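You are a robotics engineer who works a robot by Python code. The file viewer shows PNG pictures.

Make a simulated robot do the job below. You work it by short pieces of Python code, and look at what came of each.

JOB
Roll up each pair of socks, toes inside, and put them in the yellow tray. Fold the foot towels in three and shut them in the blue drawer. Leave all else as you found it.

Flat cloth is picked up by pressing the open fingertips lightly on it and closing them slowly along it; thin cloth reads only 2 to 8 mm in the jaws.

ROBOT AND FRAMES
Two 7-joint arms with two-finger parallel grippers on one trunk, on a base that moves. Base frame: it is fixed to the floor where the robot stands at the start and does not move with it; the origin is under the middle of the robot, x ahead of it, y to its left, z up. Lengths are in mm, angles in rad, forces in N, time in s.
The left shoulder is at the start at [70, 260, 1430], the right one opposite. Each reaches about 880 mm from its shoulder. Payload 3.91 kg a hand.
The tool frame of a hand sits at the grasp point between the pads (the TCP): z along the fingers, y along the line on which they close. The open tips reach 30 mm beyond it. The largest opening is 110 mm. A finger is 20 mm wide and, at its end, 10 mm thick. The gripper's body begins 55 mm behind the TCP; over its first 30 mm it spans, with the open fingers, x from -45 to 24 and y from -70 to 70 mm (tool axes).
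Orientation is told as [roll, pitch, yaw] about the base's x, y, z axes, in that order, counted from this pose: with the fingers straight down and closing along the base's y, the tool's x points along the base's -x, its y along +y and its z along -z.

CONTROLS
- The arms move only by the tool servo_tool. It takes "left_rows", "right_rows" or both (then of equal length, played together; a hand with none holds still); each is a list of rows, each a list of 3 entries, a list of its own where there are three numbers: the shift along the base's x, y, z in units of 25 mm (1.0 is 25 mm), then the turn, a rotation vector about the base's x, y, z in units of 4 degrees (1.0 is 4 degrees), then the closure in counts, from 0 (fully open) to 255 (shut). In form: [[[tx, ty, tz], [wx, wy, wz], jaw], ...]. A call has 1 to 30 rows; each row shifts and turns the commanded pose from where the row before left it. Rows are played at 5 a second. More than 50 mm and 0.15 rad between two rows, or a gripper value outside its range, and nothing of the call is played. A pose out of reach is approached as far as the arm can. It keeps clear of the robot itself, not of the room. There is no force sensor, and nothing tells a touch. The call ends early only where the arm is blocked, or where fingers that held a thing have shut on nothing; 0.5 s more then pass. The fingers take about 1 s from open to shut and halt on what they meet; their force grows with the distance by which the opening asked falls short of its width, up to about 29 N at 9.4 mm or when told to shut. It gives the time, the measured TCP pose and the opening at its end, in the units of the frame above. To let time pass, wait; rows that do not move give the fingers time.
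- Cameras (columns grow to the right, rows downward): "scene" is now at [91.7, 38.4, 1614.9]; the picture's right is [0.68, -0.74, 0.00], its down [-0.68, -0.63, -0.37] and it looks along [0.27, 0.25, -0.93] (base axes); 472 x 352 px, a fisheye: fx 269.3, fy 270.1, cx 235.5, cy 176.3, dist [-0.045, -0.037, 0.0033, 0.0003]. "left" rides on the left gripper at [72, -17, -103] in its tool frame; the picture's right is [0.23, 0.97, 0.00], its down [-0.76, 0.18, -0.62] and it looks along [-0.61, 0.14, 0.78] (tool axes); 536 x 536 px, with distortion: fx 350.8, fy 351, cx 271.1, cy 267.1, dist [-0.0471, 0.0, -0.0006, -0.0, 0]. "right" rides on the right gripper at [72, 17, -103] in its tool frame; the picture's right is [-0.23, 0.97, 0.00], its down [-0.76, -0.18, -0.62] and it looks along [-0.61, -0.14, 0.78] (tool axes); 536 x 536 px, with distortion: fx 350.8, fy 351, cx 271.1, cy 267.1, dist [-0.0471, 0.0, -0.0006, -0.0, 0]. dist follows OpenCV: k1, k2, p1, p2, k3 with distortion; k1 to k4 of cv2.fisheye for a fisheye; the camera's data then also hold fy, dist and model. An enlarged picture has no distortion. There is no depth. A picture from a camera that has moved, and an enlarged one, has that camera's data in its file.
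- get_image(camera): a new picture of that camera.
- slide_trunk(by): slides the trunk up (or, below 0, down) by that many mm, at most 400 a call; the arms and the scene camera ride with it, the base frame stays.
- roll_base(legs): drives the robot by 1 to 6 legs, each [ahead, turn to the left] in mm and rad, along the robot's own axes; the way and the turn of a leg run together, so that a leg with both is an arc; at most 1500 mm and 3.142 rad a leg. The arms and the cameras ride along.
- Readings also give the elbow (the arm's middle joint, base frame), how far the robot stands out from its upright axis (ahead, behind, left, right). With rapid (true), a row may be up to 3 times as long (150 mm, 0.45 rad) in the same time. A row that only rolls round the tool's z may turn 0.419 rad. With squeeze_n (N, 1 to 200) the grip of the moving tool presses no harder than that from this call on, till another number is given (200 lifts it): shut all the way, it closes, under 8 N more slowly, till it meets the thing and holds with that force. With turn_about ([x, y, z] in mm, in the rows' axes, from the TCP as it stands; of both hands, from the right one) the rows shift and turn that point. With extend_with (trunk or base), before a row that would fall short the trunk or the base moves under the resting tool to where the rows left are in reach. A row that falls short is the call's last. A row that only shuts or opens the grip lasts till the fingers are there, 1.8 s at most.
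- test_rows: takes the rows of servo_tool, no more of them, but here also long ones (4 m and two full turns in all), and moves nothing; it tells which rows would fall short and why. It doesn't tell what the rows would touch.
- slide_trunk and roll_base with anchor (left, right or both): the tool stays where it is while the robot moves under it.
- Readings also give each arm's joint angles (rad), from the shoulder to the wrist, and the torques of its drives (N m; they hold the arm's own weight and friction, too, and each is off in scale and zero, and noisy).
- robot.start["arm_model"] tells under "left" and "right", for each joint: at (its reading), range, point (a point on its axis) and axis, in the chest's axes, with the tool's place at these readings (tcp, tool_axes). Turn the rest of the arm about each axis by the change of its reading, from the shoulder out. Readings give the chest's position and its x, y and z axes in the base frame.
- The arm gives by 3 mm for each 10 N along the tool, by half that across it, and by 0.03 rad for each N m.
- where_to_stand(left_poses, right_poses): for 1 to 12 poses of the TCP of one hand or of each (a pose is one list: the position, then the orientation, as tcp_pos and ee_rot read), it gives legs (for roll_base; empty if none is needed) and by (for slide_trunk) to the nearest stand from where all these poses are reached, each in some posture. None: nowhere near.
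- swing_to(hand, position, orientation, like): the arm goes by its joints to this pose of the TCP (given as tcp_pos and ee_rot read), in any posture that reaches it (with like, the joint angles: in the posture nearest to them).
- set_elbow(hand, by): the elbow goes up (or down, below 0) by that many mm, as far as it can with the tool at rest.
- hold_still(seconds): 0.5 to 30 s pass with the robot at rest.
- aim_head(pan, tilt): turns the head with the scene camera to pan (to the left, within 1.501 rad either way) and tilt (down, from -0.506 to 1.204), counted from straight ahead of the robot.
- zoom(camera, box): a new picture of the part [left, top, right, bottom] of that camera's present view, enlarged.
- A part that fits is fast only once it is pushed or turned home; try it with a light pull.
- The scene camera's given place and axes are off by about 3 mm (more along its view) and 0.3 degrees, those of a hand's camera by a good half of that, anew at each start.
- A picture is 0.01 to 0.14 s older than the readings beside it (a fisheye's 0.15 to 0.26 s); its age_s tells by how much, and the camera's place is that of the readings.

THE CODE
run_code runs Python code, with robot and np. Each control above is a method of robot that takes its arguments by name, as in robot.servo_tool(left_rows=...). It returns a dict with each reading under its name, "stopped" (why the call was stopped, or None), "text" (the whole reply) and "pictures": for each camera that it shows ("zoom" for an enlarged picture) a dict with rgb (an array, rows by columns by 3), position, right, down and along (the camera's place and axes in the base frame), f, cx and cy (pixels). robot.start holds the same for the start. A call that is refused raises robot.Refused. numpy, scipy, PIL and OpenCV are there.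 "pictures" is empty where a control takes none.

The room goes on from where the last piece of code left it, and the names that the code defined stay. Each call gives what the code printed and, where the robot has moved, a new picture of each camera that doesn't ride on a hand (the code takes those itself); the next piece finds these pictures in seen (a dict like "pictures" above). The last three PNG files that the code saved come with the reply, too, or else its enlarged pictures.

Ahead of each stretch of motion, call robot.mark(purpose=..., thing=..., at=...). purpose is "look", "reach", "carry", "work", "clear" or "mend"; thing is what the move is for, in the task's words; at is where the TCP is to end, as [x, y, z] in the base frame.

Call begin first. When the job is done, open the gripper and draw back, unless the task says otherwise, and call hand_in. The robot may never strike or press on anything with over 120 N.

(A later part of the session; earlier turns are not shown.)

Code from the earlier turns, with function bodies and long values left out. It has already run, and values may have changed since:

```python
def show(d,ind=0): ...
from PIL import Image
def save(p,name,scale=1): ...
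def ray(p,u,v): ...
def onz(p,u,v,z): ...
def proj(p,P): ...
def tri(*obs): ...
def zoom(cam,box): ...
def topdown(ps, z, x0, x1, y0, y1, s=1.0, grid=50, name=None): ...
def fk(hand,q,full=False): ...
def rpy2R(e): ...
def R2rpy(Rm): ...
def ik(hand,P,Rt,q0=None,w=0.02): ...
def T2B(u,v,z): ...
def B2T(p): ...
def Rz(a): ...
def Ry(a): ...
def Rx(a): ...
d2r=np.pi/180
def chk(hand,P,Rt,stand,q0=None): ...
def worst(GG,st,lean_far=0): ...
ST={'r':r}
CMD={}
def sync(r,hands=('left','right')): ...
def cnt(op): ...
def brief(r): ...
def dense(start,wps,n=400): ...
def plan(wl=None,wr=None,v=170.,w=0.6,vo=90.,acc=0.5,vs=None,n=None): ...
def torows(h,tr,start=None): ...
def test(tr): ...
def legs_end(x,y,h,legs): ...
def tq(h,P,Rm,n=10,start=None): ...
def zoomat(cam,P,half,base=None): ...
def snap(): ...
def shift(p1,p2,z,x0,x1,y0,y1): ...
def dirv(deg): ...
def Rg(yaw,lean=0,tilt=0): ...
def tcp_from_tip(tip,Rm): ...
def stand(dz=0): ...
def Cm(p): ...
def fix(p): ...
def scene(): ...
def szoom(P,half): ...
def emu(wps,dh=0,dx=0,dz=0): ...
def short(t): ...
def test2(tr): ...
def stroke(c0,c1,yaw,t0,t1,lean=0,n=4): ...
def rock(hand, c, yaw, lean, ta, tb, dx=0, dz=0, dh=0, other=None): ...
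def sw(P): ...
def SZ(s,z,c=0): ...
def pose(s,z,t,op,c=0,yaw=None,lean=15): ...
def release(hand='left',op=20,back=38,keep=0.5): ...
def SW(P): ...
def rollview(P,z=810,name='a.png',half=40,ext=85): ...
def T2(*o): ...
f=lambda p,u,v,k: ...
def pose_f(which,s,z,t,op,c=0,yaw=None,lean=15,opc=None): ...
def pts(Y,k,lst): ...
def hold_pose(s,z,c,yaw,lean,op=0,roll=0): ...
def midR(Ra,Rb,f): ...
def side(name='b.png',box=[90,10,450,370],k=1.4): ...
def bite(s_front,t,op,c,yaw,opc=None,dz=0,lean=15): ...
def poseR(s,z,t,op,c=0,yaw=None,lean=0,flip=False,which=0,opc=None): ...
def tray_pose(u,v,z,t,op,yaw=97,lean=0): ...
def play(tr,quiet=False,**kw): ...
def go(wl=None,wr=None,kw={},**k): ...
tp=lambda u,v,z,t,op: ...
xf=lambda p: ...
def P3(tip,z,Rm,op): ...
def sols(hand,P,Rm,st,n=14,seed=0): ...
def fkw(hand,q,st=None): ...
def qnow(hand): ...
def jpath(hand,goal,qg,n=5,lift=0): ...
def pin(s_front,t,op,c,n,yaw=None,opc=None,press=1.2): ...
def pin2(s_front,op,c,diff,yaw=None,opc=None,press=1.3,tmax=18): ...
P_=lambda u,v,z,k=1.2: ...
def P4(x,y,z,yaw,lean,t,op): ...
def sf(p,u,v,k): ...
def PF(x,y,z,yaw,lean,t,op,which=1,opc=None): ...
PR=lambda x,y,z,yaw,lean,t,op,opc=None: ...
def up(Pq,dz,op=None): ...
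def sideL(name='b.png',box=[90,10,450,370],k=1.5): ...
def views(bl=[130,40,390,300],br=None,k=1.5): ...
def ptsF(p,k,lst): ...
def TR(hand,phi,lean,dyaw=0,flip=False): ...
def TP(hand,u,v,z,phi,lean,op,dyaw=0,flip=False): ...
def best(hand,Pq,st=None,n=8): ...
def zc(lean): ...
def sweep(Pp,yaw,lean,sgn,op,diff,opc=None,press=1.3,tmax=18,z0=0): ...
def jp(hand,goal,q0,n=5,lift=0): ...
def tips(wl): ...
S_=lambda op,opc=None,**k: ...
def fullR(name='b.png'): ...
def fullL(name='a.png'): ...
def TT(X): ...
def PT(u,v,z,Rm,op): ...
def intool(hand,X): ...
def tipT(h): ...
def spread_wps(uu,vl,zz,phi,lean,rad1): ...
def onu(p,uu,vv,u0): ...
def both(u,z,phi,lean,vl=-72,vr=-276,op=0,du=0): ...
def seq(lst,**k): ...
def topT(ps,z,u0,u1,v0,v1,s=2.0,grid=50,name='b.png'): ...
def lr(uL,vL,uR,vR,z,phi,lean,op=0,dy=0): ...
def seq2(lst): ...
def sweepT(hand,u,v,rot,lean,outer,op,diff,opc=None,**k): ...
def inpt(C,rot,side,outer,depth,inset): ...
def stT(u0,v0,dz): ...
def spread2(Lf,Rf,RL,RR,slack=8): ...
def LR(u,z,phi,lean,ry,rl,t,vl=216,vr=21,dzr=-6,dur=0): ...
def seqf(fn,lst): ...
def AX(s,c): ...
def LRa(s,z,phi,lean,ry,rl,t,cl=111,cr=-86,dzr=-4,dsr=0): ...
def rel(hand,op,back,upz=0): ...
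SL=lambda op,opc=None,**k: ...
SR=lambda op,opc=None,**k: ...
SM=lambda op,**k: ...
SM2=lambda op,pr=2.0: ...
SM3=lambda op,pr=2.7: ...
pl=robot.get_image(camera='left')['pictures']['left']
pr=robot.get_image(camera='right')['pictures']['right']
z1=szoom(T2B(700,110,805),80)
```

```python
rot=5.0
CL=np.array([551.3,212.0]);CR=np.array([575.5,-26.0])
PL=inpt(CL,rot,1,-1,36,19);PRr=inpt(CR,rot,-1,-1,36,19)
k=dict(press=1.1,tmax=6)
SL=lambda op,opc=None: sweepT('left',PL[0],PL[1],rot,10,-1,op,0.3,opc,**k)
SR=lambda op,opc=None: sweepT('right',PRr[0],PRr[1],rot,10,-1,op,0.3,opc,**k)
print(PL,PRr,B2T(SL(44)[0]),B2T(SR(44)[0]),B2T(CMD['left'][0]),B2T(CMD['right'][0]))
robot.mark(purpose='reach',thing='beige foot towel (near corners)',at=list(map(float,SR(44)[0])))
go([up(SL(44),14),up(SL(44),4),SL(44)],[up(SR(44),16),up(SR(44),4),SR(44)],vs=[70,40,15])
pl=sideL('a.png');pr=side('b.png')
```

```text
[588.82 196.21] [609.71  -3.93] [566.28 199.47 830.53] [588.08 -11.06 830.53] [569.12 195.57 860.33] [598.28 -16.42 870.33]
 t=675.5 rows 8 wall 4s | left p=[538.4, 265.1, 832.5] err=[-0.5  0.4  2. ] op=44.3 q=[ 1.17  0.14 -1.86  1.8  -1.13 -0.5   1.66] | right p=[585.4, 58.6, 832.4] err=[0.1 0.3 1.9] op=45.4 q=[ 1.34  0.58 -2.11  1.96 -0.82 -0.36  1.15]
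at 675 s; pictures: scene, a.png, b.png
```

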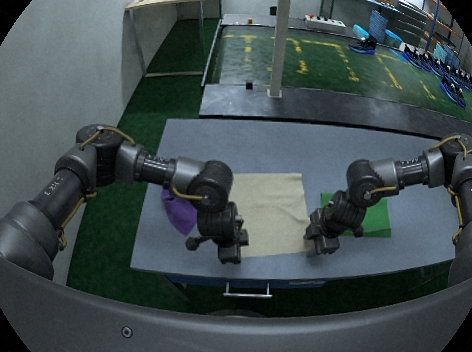

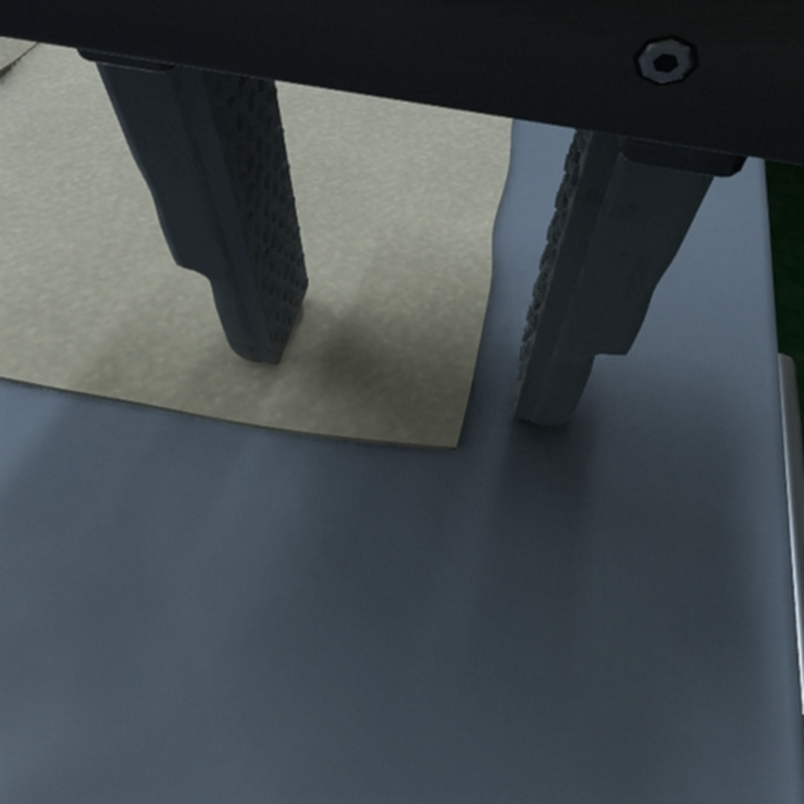

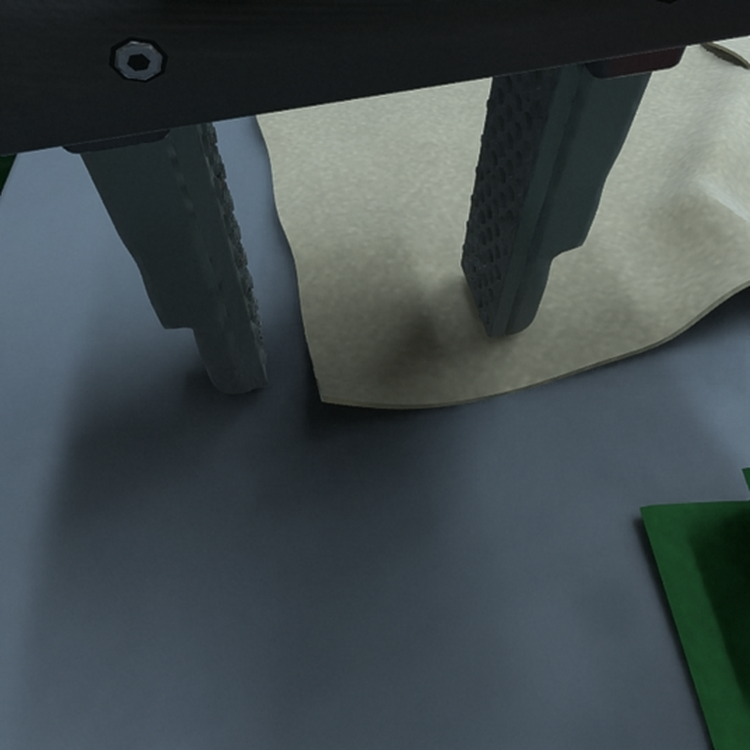

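```python
robot.mark(purpose='work',thing='beige foot towel (pinch the near corners)',at=list(map(float,SR(4,0)[0])))
go([SL(34),SL(24),SL(16),SL(9),SL(4,0)],[SR(34),SR(24),SR(16),SR(9),SR(4,0)],v=40,vo=22)
pl=sideL('a.png');pr=side('b.png')
```

```text
t=683.3 rows 13 wall 28s | left p=[555.6, 268.4, 832.7] err=[-2.3 -0.3  2.1] op=3.1 q=[ 1.18  0.14 -1.85  1.76 -1.12 -0.48  1.62] | right p=[603.3, 62.6, 832.5] err=[-1.   0.4  1.9] op=2.9 q=[ 1.34  0.57 -2.1   1.91 -0.82 -0.34  1.12]
at 683 s; pictures: scene, a.png, b.png
```

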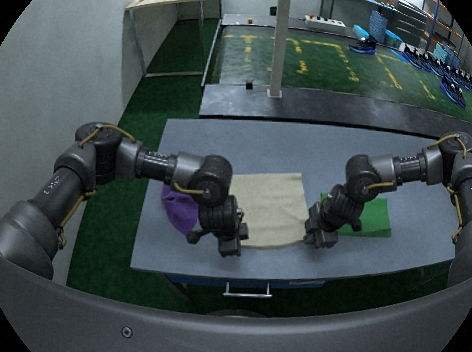

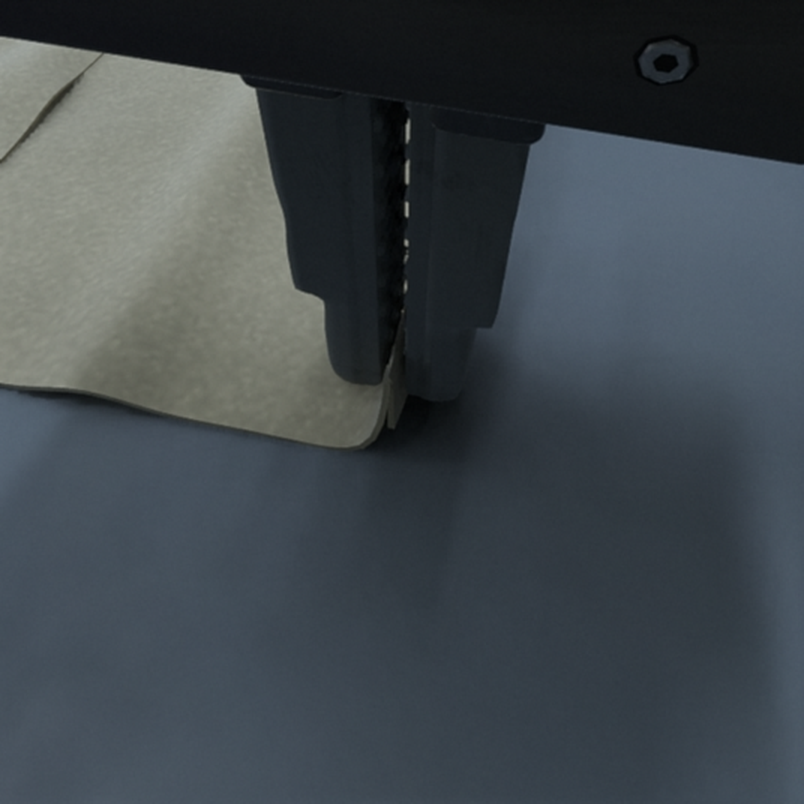

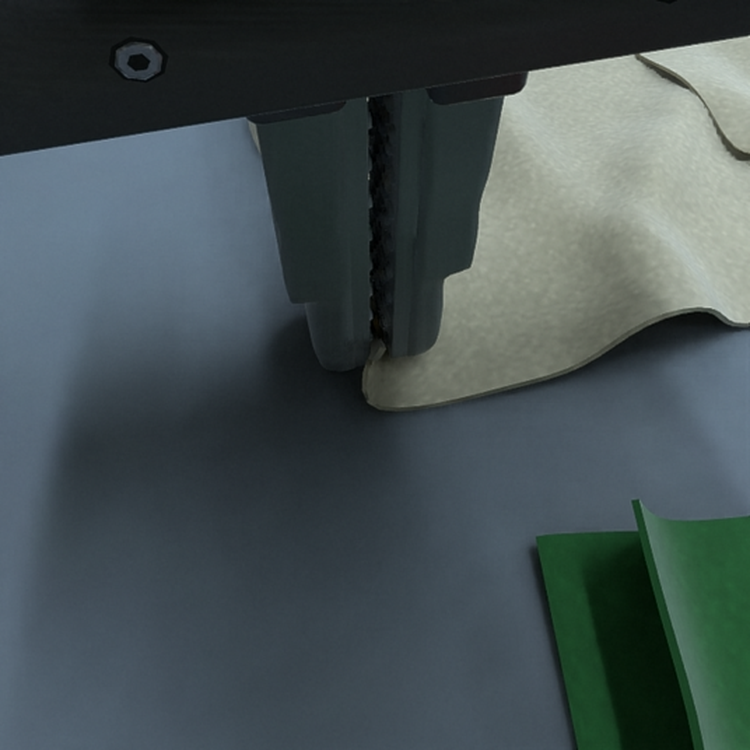

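```python
A0=np.array([587.5,196.2]);A1=np.array([799,214.]);B0=np.array([609.3,-3.9]);B1=np.array([811,13.5])
def foldrows(spec,A0=A0,A1=A1,B0=B0,B1=B1,rot=5):
    return seq2([(*(A0+(A1-A0)*f_),*(B0+(B1-B0)*f_),z,ph,ln,0,rot) for f_,z,ph,ln in spec])
spec=[(0.01,815,0,10),(0.07,838,2,11),(0.25,870,0,14),(0.5,880,-6,17),(0.75,864,-14,20),(0.92,834,-20,22),(1.0,815,-22,22)]
wl,wr=foldrows(spec)
tr=plan(wl,wr,v=110)
print(len(tr['left']),test2(tr))
```

```text
16 row 14, 15, 16 (row 14: joint 3 at its end (1 is at the shoulder); short by 4.0 mm and 0.0 rad; the last pose is in reach with the
at 683 s; pictures: scene
```

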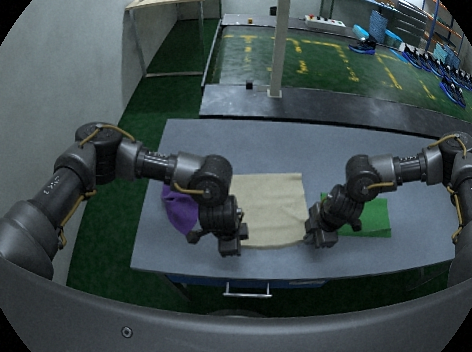

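```python
def mk(ph,ln): return [(0.01,815,0,10),(0.07,838,2,11),(0.25,870,0,10+(ln-10)*.33),(0.5,880,ph*.27,10+(ln-10)*.6),(0.75,864,ph*.64,10+(ln-10)*.85),(0.92,834,ph*.9,ln),(1.0,815,ph,ln)]
for ph,ln in [(-22,22),(-15,22),(-10,22),(-22,12),(-15,12),(-22,30),(-10,12)]:
    wl,wr=foldrows(mk(ph,ln))
    o=[]
    for h,w_ in (('left',wl),('right',wr)):
        tr=plan(*( (w_,None) if h=='left' else (None,w_)),v=110);o.append(test2(tr)[:70])
    print(ph,ln,o)
print(stand())
```

```text
-22 22 ['OK', 'row 14, 15 (row 14: joint 3 at its end (1 is at the shoulder); short b']
-15 22 ['OK', 'OK']
-10 22 ['OK', 'OK']
-22 12 ['row 14, 15, 16 (row 14: joint 3 at its end (1 is at the shoulder); sho', 'row 14, 15, 16 (row 14: joint 3 at its end (1 is at the shoulder); sho']
-15 12 ['OK', 'OK']
-22 30 ['OK', 'row 14, 15 (row 14: joint 3 at its end (1 is at the shoulder); short b']
-10 12 ['OK', 'OK']
(177.1, 209.5, np.float64(0.11485368032845052), 1308.1)
at 683 s; pictures: scene
```

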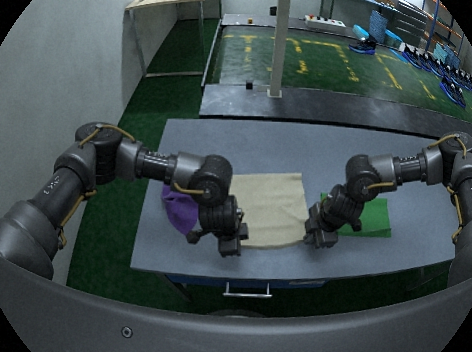

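```python
spec=mk(-16,20)
wl,wr=foldrows(spec[:-1])
robot.mark(purpose='work',thing='beige foot towel (second fold)',at=list(map(float,wr[-1][0])))
go(wl,wr,v=110)
pl=fullL('a.png');pr=fullR('b.png')
z1=szoom(T2B(740,110,815),70);Image.fromarray(z1['rgb']).resize((900,900)).save('c.png')
```

```text
t=687.0 rows 15 wall 13s | left p=[756.1, 315.2, 861.9] err=[-0.3  0.6  0.6] op=2.7 q=[ 1.3  -0.01 -1.87  0.67 -1.07  0.47  0.9 ] | right p=[797.2, 98.1, 861.9] err=[0.3 1.1 0.6] op=2.5 q=[ 1.39  0.14 -2.24  0.69 -0.93  0.8   0.69]
at 687 s; pictures: scene, a.png, b.png, c.png
```

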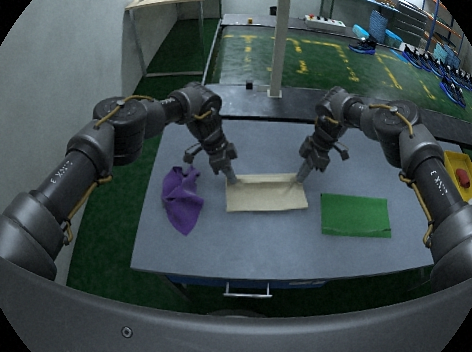

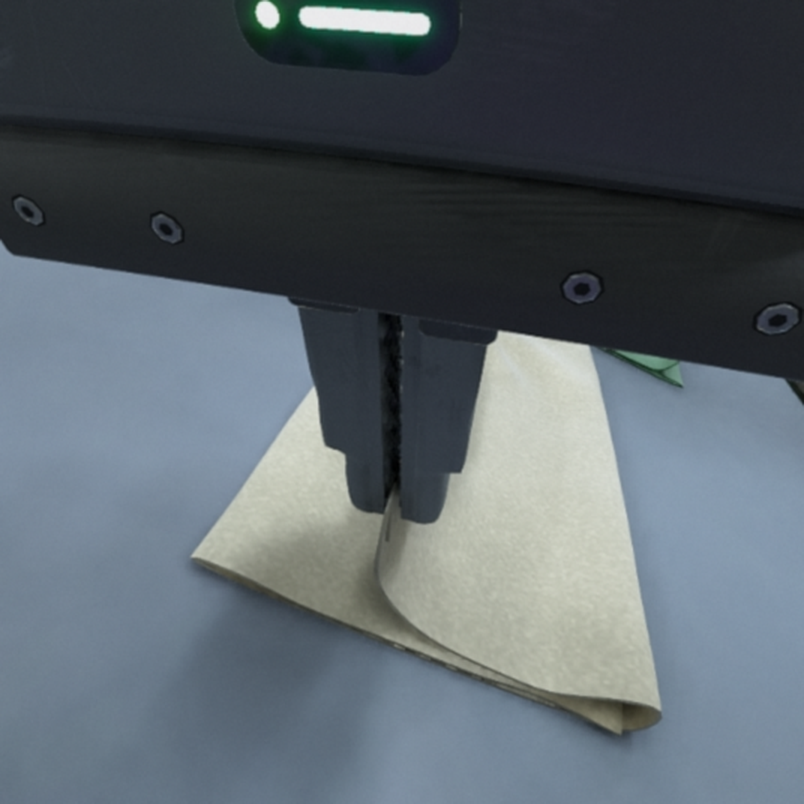

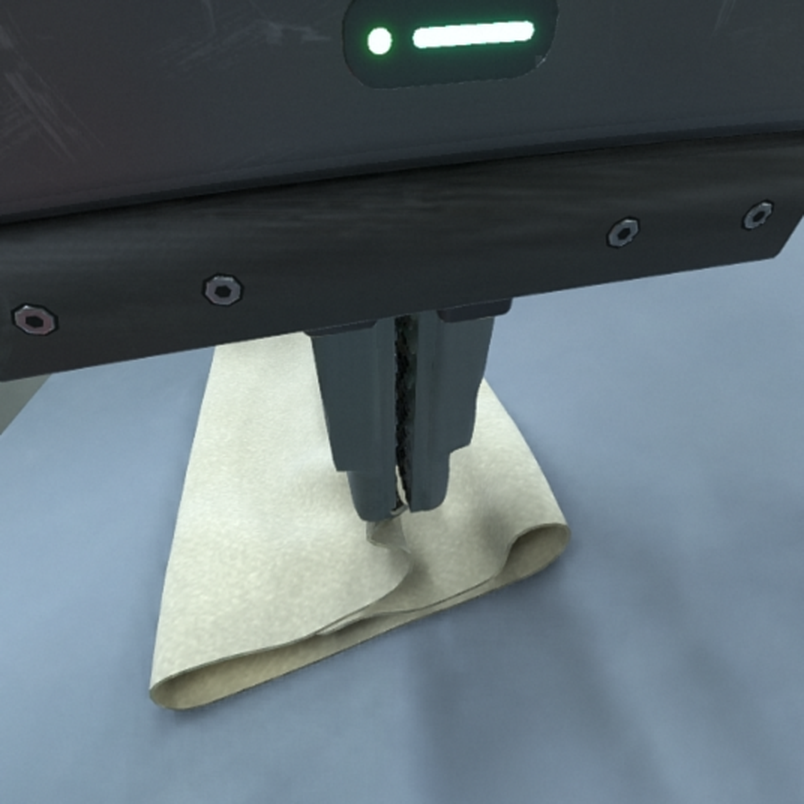

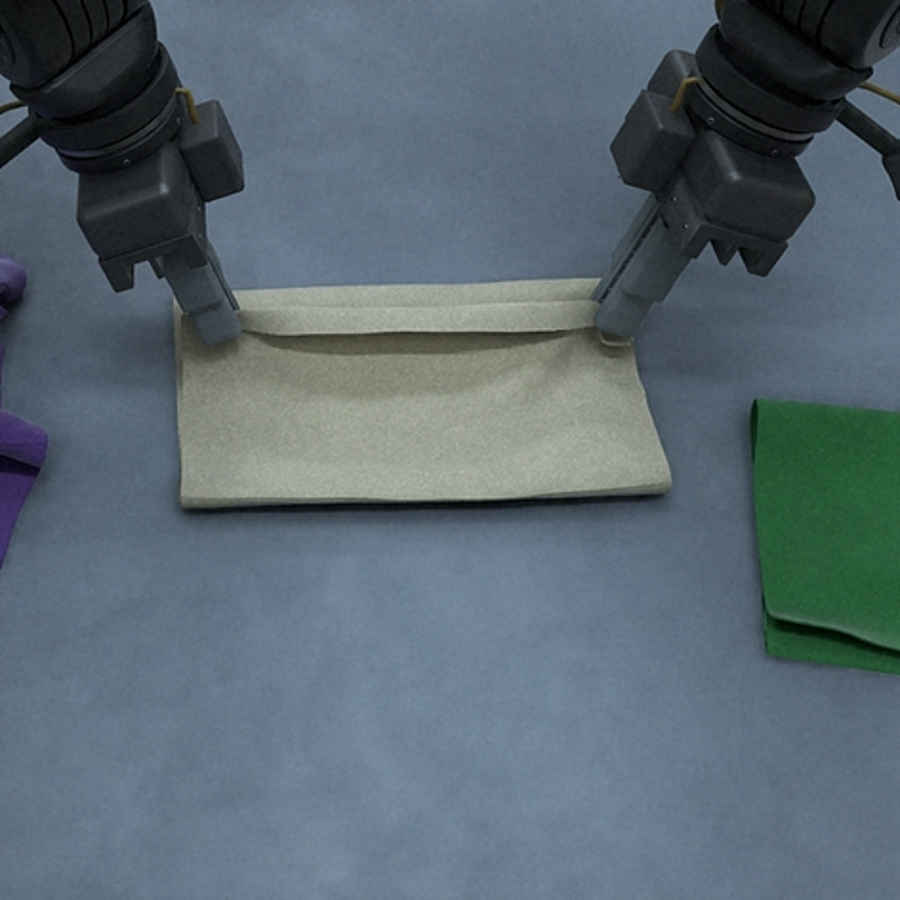

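```python
k_=900/z1['rgb'].shape[1]
for nm,(u,v) in dict(F2L=(182,503),F2R=(670,489),F1L=(172,291),F1m=(420,284),F1R=(600,278)).items():
    print(nm,np.round(B2T(onz(*f(z1,u,v,k_),806)),1))
for nm,(p_,u,v) in dict(F1L=(pl,192,557),F2L=(pl,662,716),E1L=(pl,622,733),F2R=(pr,151,693),F1R=(pr,571,533)).items():
    print(nm,np.round(B2T(onz(*sf(p_,u,v,1.5),805)),1))
print(tipT('left'),tipT('right'))
```

```text
F2L [694.5 229.5 806. ]
F2R [714.  -16.8 806. ]
F1L [825.  243.5 806. ]
F1m [836.2 106.7 806. ]
F1R [844.9   6.9 806. ]
F1L [825.7 243.4 805. ]
F2L [682.1 221.6 805. ]
E1L [695.8 232.9 805. ]
F2R [702.6  -6.5 805. ]
F1R [839.8   2.1 805. ]
[782.08 212.58 834.  ] [794.86  12.11 834.  ]
at 687 s; pictures: none, as the robot has not moved
```

```python
wl,wr=seq2([(787,213,801,13,822,-16,20,0,5),(790,213.5,805,13.5,812,-16,20,0,5)])
robot.mark(purpose='work',thing='beige foot towel (lay the edge down)',at=list(map(float,wr[-1][0])))
go(wl,wr,v=60)
wl,wr=seq2([(792,213.5,807,13.5,812,-16,20,18,5),(812,215,826,15,814,-8,20,26,5),(826,218,840,14,826,-2,20,30,5),(826,232,840,0,870,0,18,34,5)])
robot.mark(purpose='clear',thing='beige foot towel',at=list(map(float,wr[-1][0])))
go(wl,wr,vs=[40,50,70,130],vo=40)
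pl=fullL('a.png');pr=fullR('b.png')
z1=szoom(T2B(740,110,815),70);Image.fromarray(z1['rgb']).resize((900,900)).save('c.png')
```

```text
t=688.4 rows 5 wall 5s | left p=[764.5, 317.3, 839.2] err=[-0.4  0.7  0.1] op=2.7 q=[ 1.26 -0.15 -2.16  0.39 -0.95  0.78  0.92] | right p=[807.5, 100.5, 839.1] err=[-0.   0.8  0. ] op=2.5 q=[ 1.3   0.01 -2.49  0.4  -0.77  1.09  0.78]
 t=696.0 rows 10 wall 26s | left p=[790.7, 336.8, 899.6] err=[-0.4  0.1  1.1] op=33.6 q=[ 1.35  0.13 -1.74  0.96 -1.04  0.12  0.93] | right p=[836.0, 89.8, 898.8] err=[-0.  -0.   0.3] op=33.4 q=[ 1.44  0.31 -1.99  0.94 -0.93  0.42  0.65]
at 696 s; pictures: scene, a.png, b.png, c.png
```

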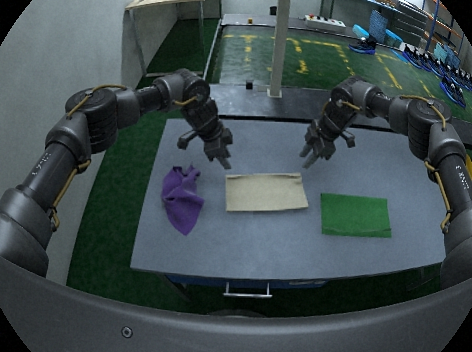

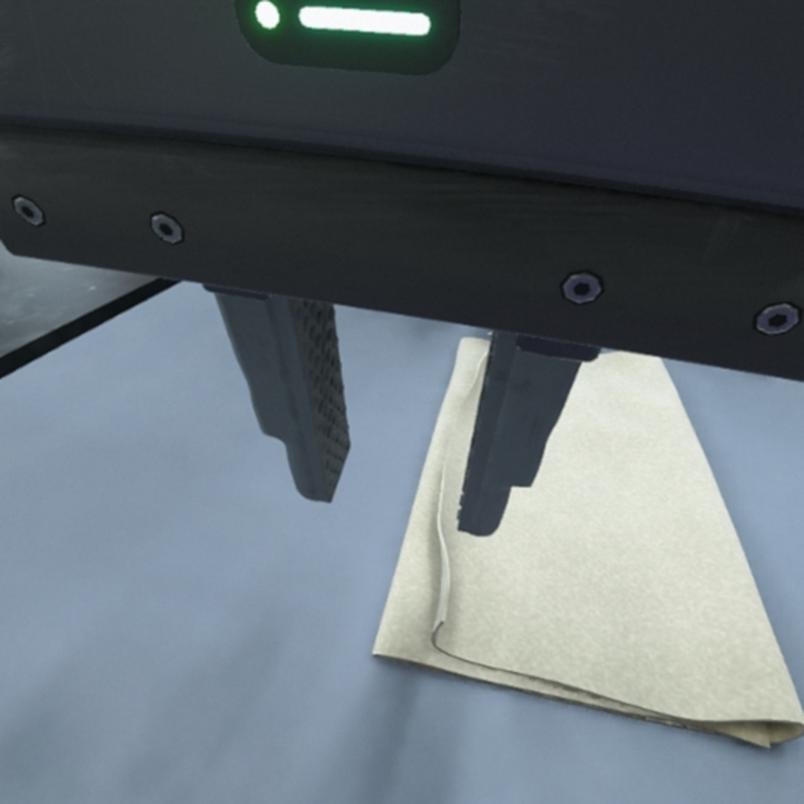

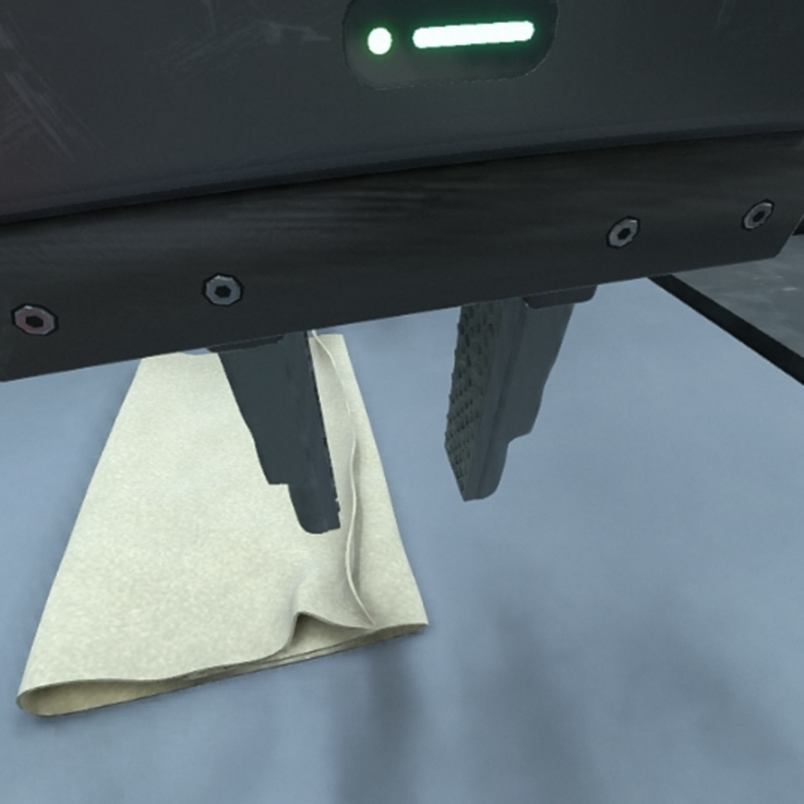

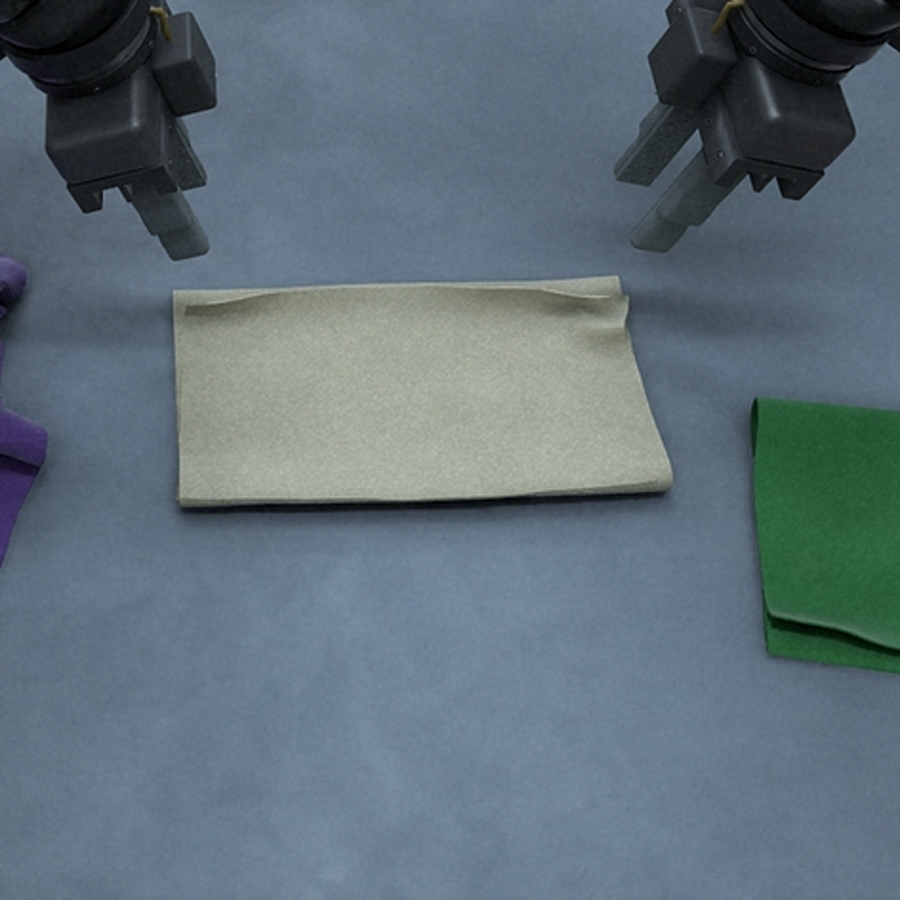

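```python
z1=szoom(T2B(740,110,805),70);z2=szoom(T2B(690,-180,805),60);z3=szoom(T2B(730,390,805),55)
topT([z2,z3,z1],805,470,900,-340,520,1.3,50,'a.png')
Image.fromarray(z3['rgb']).resize((900,900),Image.LANCZOS).save('b.png')
Image.fromarray(z2['rgb']).resize((900,900),Image.LANCZOS).save('c.png')
print(ST['r']['text'])
```

```text
time: 696.0
left_tcp_pos: [790.7, 336.8, 899.6]
left_ee_rot: [0.0, -0.314, -1.367]
left_opening: 33.6
left_joint angles: [1.354, 0.133, -1.737, 0.96, -1.037, 0.124, 0.934]
left_joint torques: [25.09, -0.78, 6.54, 0.74, 0.74, 0.09, -0.09]
left_elbow: [582.0, 538.0, 1222.0]
right_tcp_pos: [836.0, 89.8, 898.8]
right_ee_rot: [-0.002, -0.314, 1.777]
right_opening: 33.4
right_joint angles: [1.443, 0.314, -1.99, 0.941, -0.93, 0.415, 0.654]
right_joint torques: [17.94, 0.19, 7.66, -3.51, 0.21, 0.31, -0.03]
right_elbow: [649.0, -88.0, 1249.0]
left joints allow a turn about the tool's z of: [4.538, -3.491]
right joints allow a turn about the tool's z of: [2.967, -4.014]
trunk travel left (down, up): [-818.0, 122.0]
robot x, y, heading: [179.4, 208.3, 0.117]
stands out: [700.0, 280.0, 360.0, 430.0]
chest position: [178.4, 209.5, 1308.0]
chest axes: [[0.9934, 0.1146, -0.0002], [-0.1146, 0.9934, 0.0001], [0.0002, 0.0, 1.0]]
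head pan, tilt: [0.049, 0.949]
at 696 s; pictures: a.png, b.png, c.png
```

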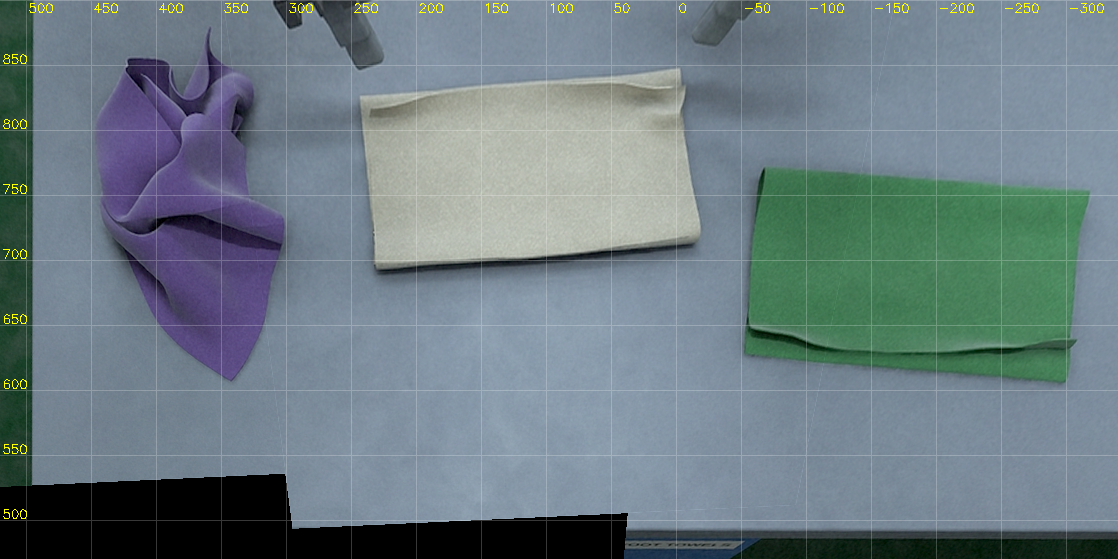

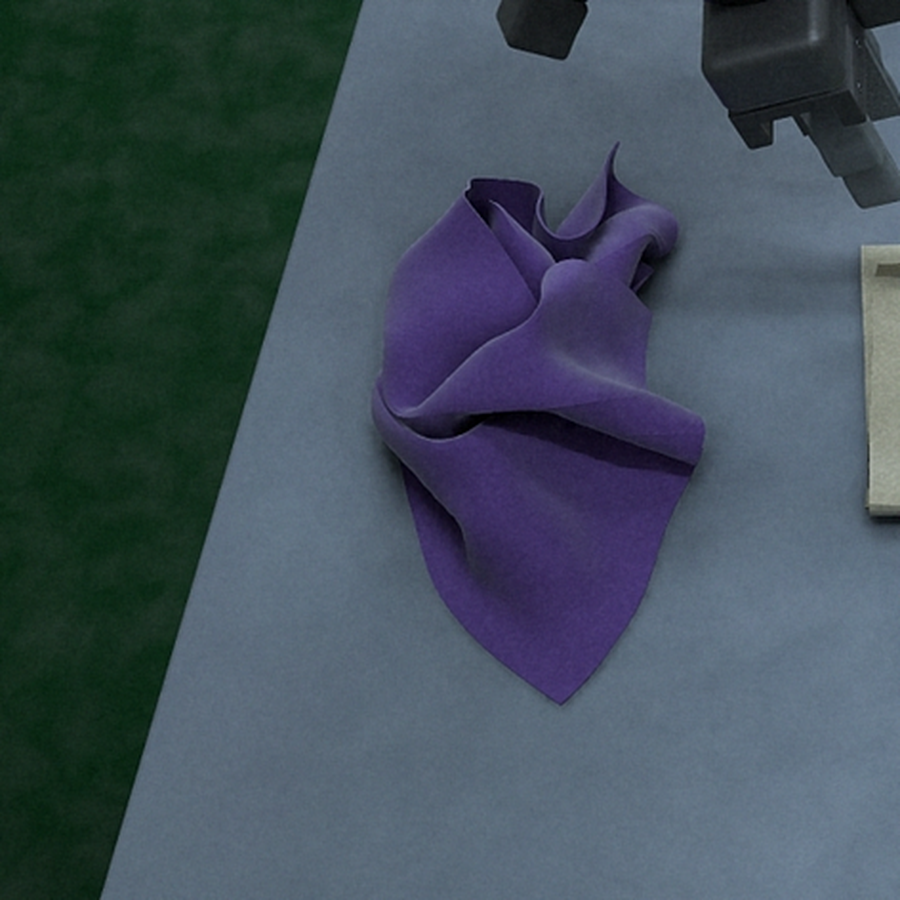

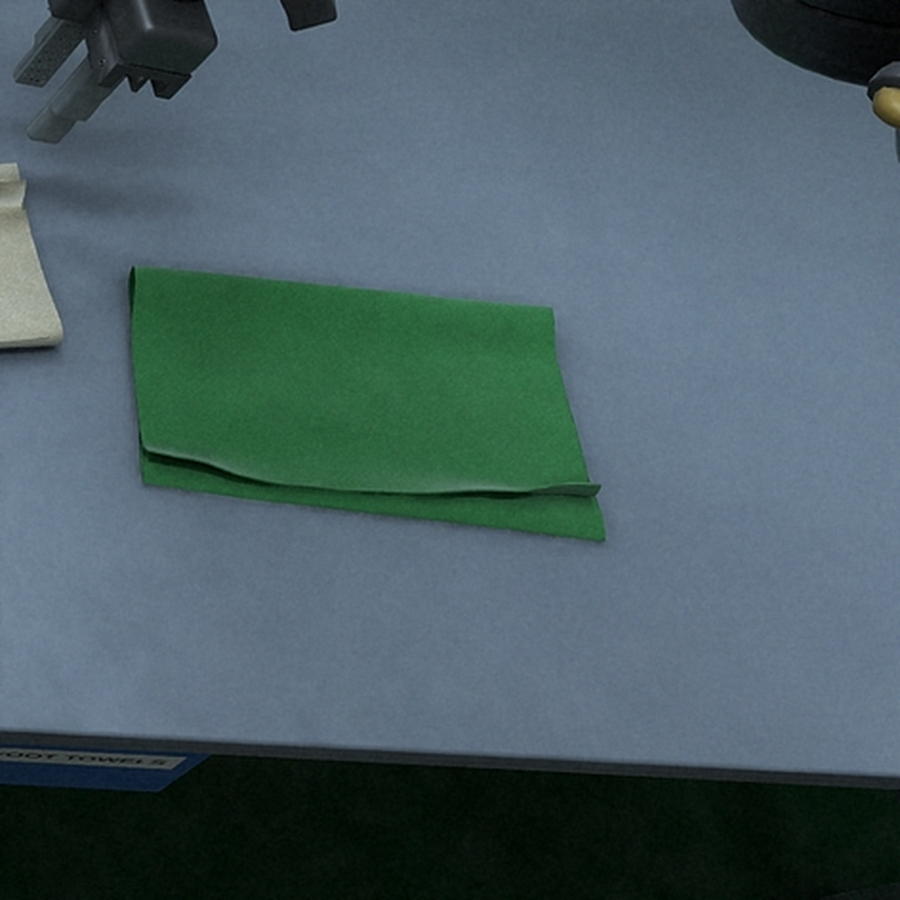

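```python
Lb=lambda u,v,z,rot,op=44,ln=0: TP('left',u,v,z,0,ln,op,rot)
Rb=lambda u,v,z,rot,op=44,ln=0: TP('right',u,v,z,0,ln,op,-rot)
wl=[Lb(780,130,850,4.4,44,4),Lb(772.3,112.5,815,4.4),Lb(772.3,112.5,802.2,4.4)]
wr=[Rb(705,-160,855,-4,44,4),Rb(688.7,-182.5,815,-4.8),Rb(688.7,-182.5,802.2,-4.8)]
robot.mark(purpose='reach',thing='folded beige and green foot towels',at=list(map(float,wl[-1][0])))
go(wl,wr,vs=[200,90,25])
pl=fullL('a.png');pr=fullR('b.png')
```

```text
TEST FAILED row 9, 10, 11 (row 9: the arm would meet the robot's body; short by 5.0 mm and 0.017 rad; the last pose is in reach with the trunk
Traceback (most recent call last):
  File "code253", line 6, in <module>
    go(wl,wr,vs=[200,90,25])
    ~~^^^^^^^^^^^^^^^^^^^^^^
  File "code68", line 13, in go
    if s!='OK': print('TEST FAILED',s);raise RuntimeError('test failed: '+s)
                                       ^^^^^^^^^^^^^^^^^^^^^^^^^^^^^^^^^^^^^
RuntimeError: test failed: row 9, 10, 11 (row 9: the arm would meet the robot's body; short by 5.0 mm and 0.017 rad; the last pose is in reach with the trunk
at 696 s; pictures: scene
```

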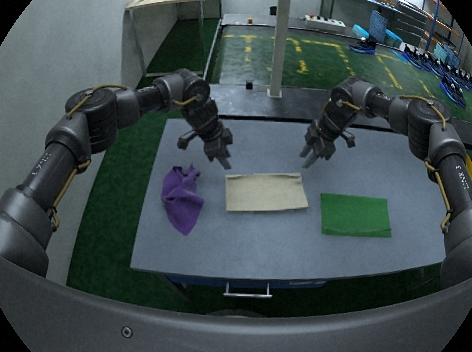

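```python
for ln in (0,6,12):
    wl=[Lb(780,130,850,4.4,44,ln+3),Lb(772.3,112.5,815,4.4,44,ln),Lb(772.3,112.5,802.2,4.4,44,ln),Lb(571,88,802.2,0,44,ln)]
    wr=[Rb(705,-160,855,-4,44,ln+3),Rb(688.7,-182.5,815,-4.8,44,ln),Rb(688.7,-182.5,802.2,-4.8,44,ln),Rb(571,-180,802.2,0,44,ln)]
    print(ln,'L',test2(plan(wl,None))[:150]);print(ln,'R',test2(plan(None,wr))[:150])
```

```text
0 L row 6, 7 (row 6: joint 2 at its end (1 is at the shoulder); short by 19.0 mm and 0.017 rad; another posture of the arm reaches the
0 R OK
6 L OK
6 R OK
12 L OK
12 R OK
at 696 s; pictures: scene
```

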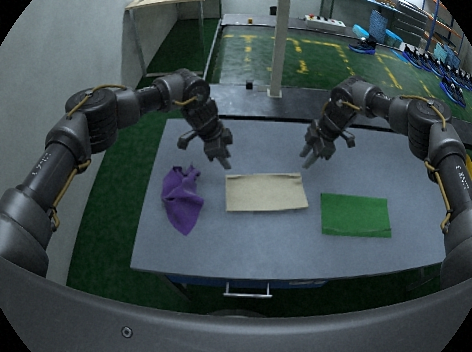

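```python
zl=802.2+9.3*np.sin(9*d2r)
wl=[Lb(780,125,850,4.4,44,12),Lb(772.9,104.5,816,4.4,44,9),Lb(772.9,104.5,zl,4.4,44,9)]
wr=[Rb(705,-160,855,-4,44,4),Rb(688.7,-182.5,815,-4.8),Rb(688.7,-182.5,802.2,-4.8)]
robot.mark(purpose='reach',thing='folded beige and green foot towels',at=list(map(float,wl[-1][0])))
go(wl,wr,vs=[200,90,25])
pl=fullL('a.png');pr=fullR('b.png')
```

```text
t=699.1 rows 13 wall 8s | left p=[754.1, 199.4, 834.0] err=[-0.2  0.   0.7] op=42.0 q=[ 1.22 -0.38 -1.94  0.39 -1.05  0.18  0.95] | right p=[705.2, -99.9, 833.2] err=[-0.2  0.3  1. ] op=44.3 q=[ 1.38  0.76 -2.07  1.56 -0.94 -0.14  0.88]
at 699 s; pictures: scene, a.png, b.png
```

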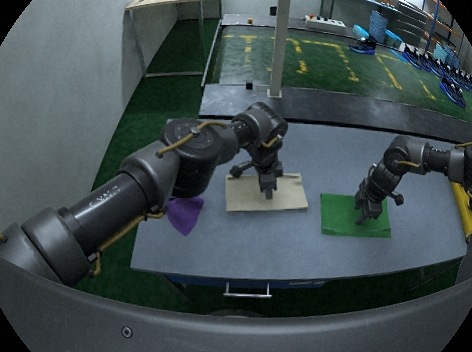

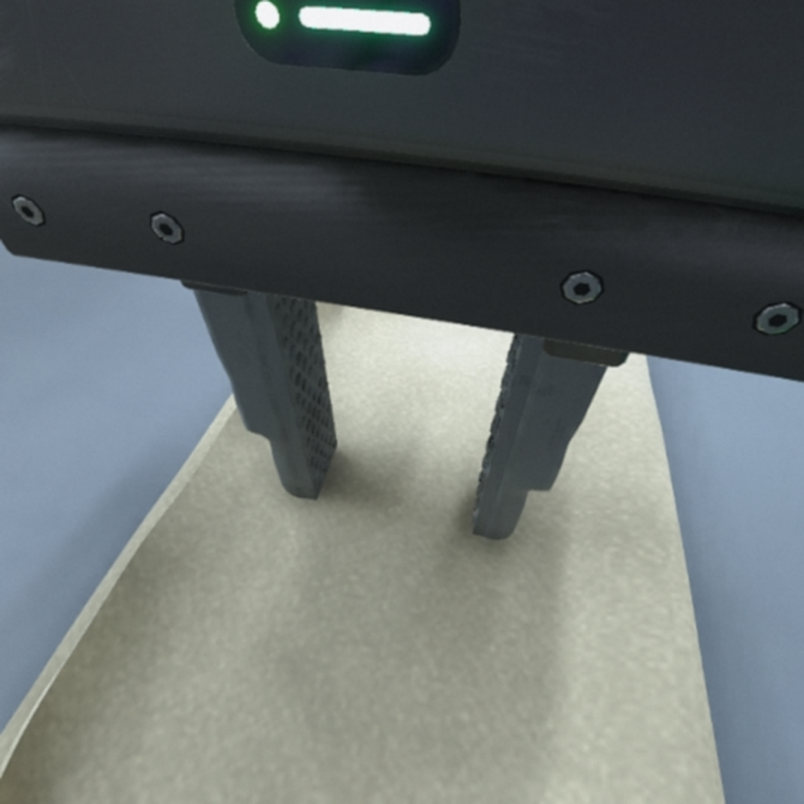

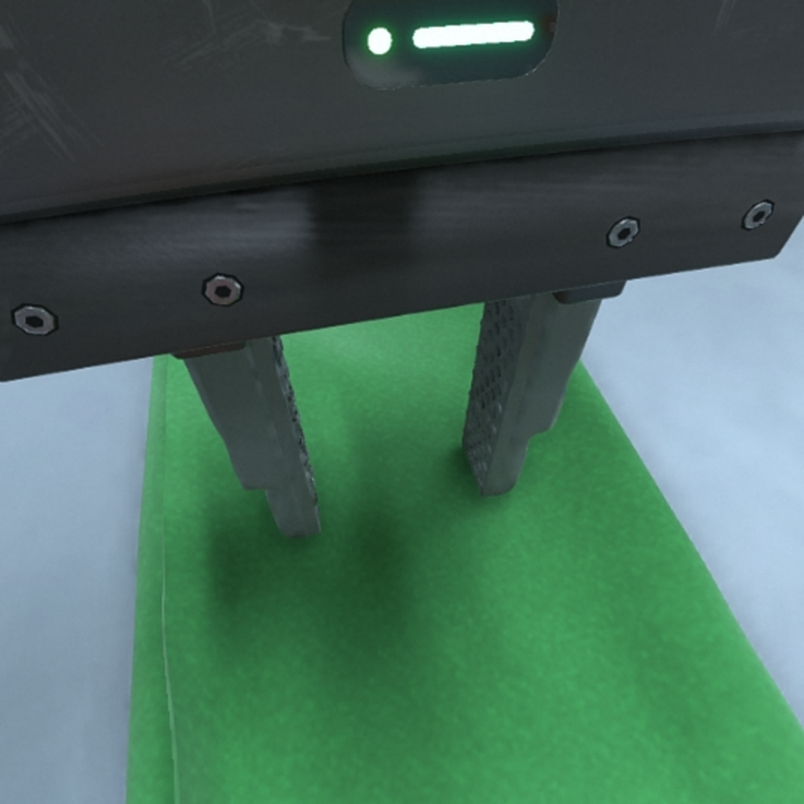

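```python
def slid(f_,dz=-0.8):
    a=np.array([772.9,104.5,4.4]);b=np.array([571,80,0.]);c=np.array([688.7,-182.5,-4.8]);d=np.array([571,-180,0.])
    l=a+(b-a)*f_;r_=c+(d-c)*f_
    return Lb(l[0],l[1],zl+dz,l[2],44,9),Rb(r_[0],r_[1],802.2+dz,r_[2])
robot.mark(purpose='carry',thing='folded beige and green foot towels (to the table edge)',at=list(map(float,slid(1)[0][0])))
S=[slid(0.005),slid(0.25)]
go([s[0] for s in S],[s[1] for s in S],vs=[10,70])
pl=fullL('a.png');pr=fullR('b.png')
z1=szoom(T2B(680,-30,805),100);topT([z1],805,470,900,-340,320,1.5,50,'c.png')
```

```text
t=701.1 rows 7 wall 11s | left p=[704.3, 187.7, 833.9] err=[-0.7  0.3  1.4] op=41.8 q=[ 1.21 -0.21 -1.78  0.87 -1.1  -0.13  1.13] | right p=[675.5, -102.5, 832.9] err=[-0.6  0.5  1.5] op=44.3 q=[ 1.37  0.81 -2.07  1.68 -0.94 -0.21  0.9 ]
at 701 s; pictures: scene, a.png, b.png, c.png
```

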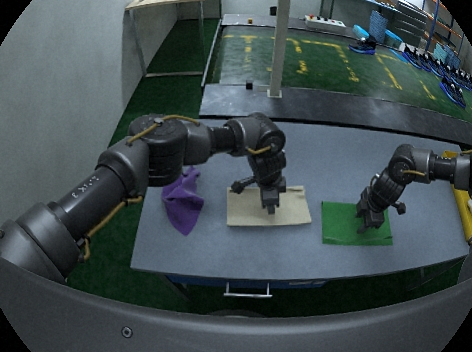

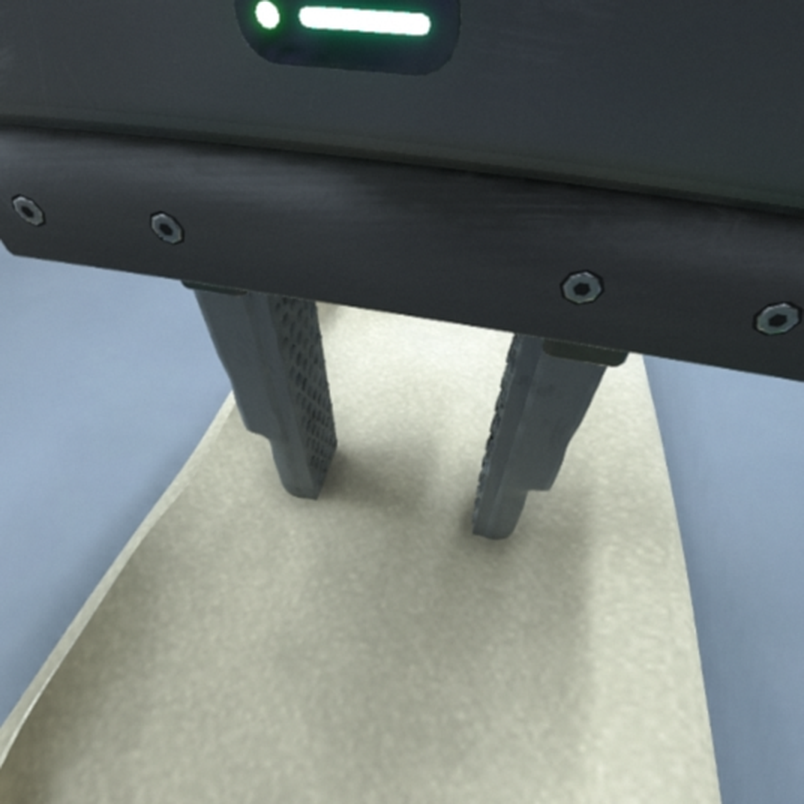

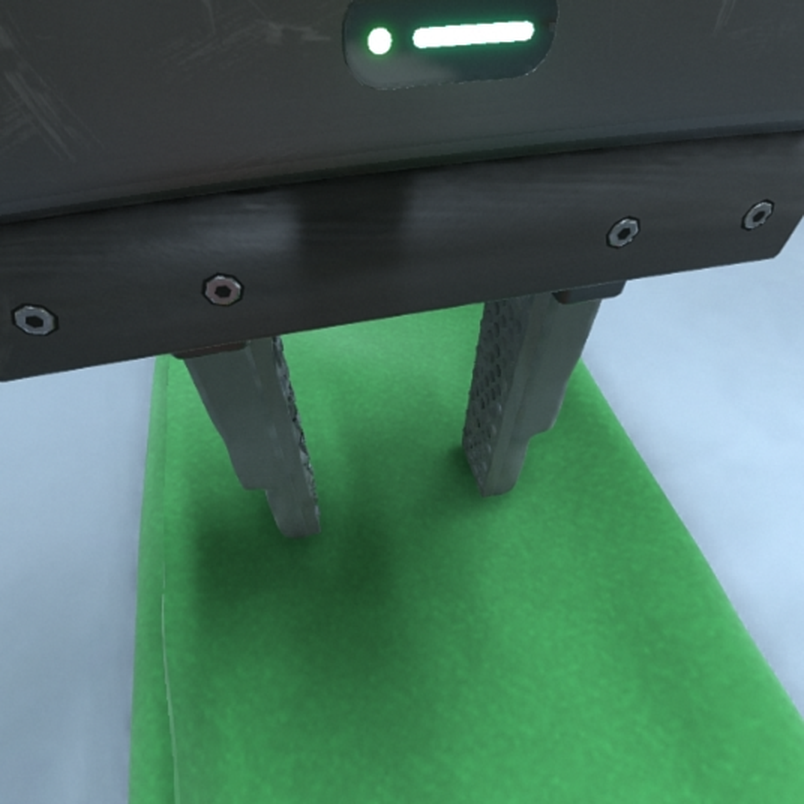

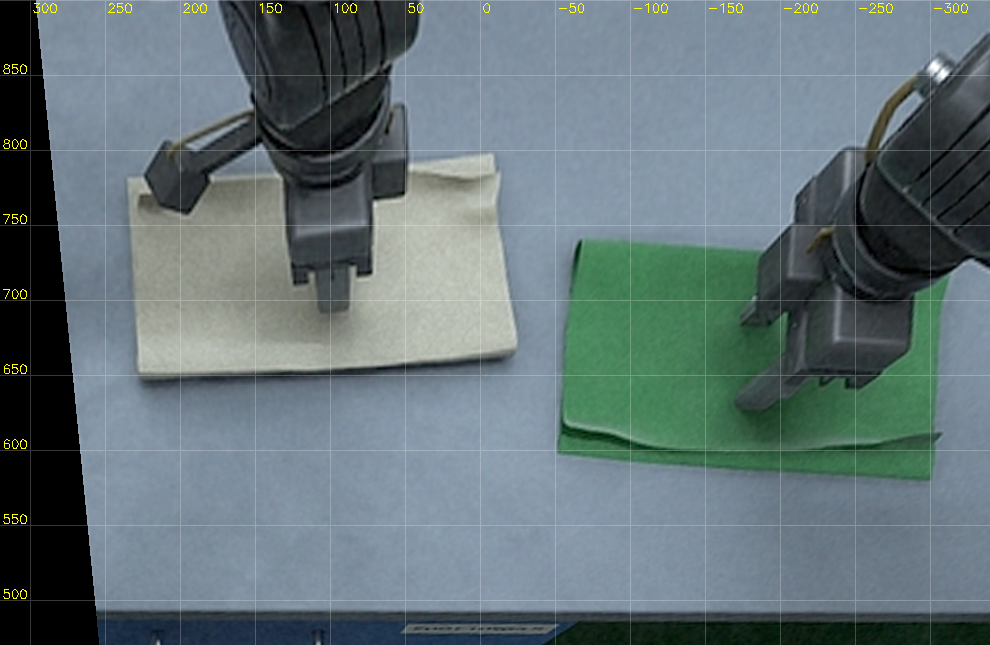

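```python
S=[slid(0.6),slid(1.0)]
go([s[0] for s in S],[s[1] for s in S],v=100)
l,r_=slid(1.0)
robot.mark(purpose='clear',thing='folded beige and green foot towels',at=list(map(float,up(r_,70)[0])))
wl=[up(l,20),TP('left',590,130,880,3,14,44,0),TP('left',650,250,920,10,20,44,5)]
wr=[up(r_,20),TP('right',580,-170,870,3,6,44,0),TP('right',610,-130,920,10,12,44,0)]
go(wl,wr,vs=[60,170,200])
pl=fullL('a.png')
z1=szoom(T2B(600,-30,805),100);topT([z1],805,450,700,-340,320,1.5,50,'c.png')
```

```text
t=703.8 rows 11 wall 16s | left p=[556.7, 152.2, 833.9] err=[-0.4  0.9  1.4] op=43.9 q=[ 1.12 -0.16 -1.77  1.44 -1.22 -0.44  1.54] | right p=[588.0, -111.3, 832.9] err=[-0.2  0.2  1.5] op=44.3 q=[ 1.34  0.93 -2.12  1.97 -0.92 -0.4   0.94]
 t=706.3 rows 10 wall 6s | left p=[608.8, 334.7, 948.9] err=[-0.4  0.9  1.1] op=44.1 q=[ 1.32  0.45 -1.66  2.07 -1.14 -0.48  1.54] | right p=[617.0, -63.6, 949.8] err=[0.3 0.5 0.9] op=44.3 q=[ 1.56  1.07 -2.02  2.23 -0.93 -0.32  1.01]
at 706 s; pictures: scene, a.png, c.png
```

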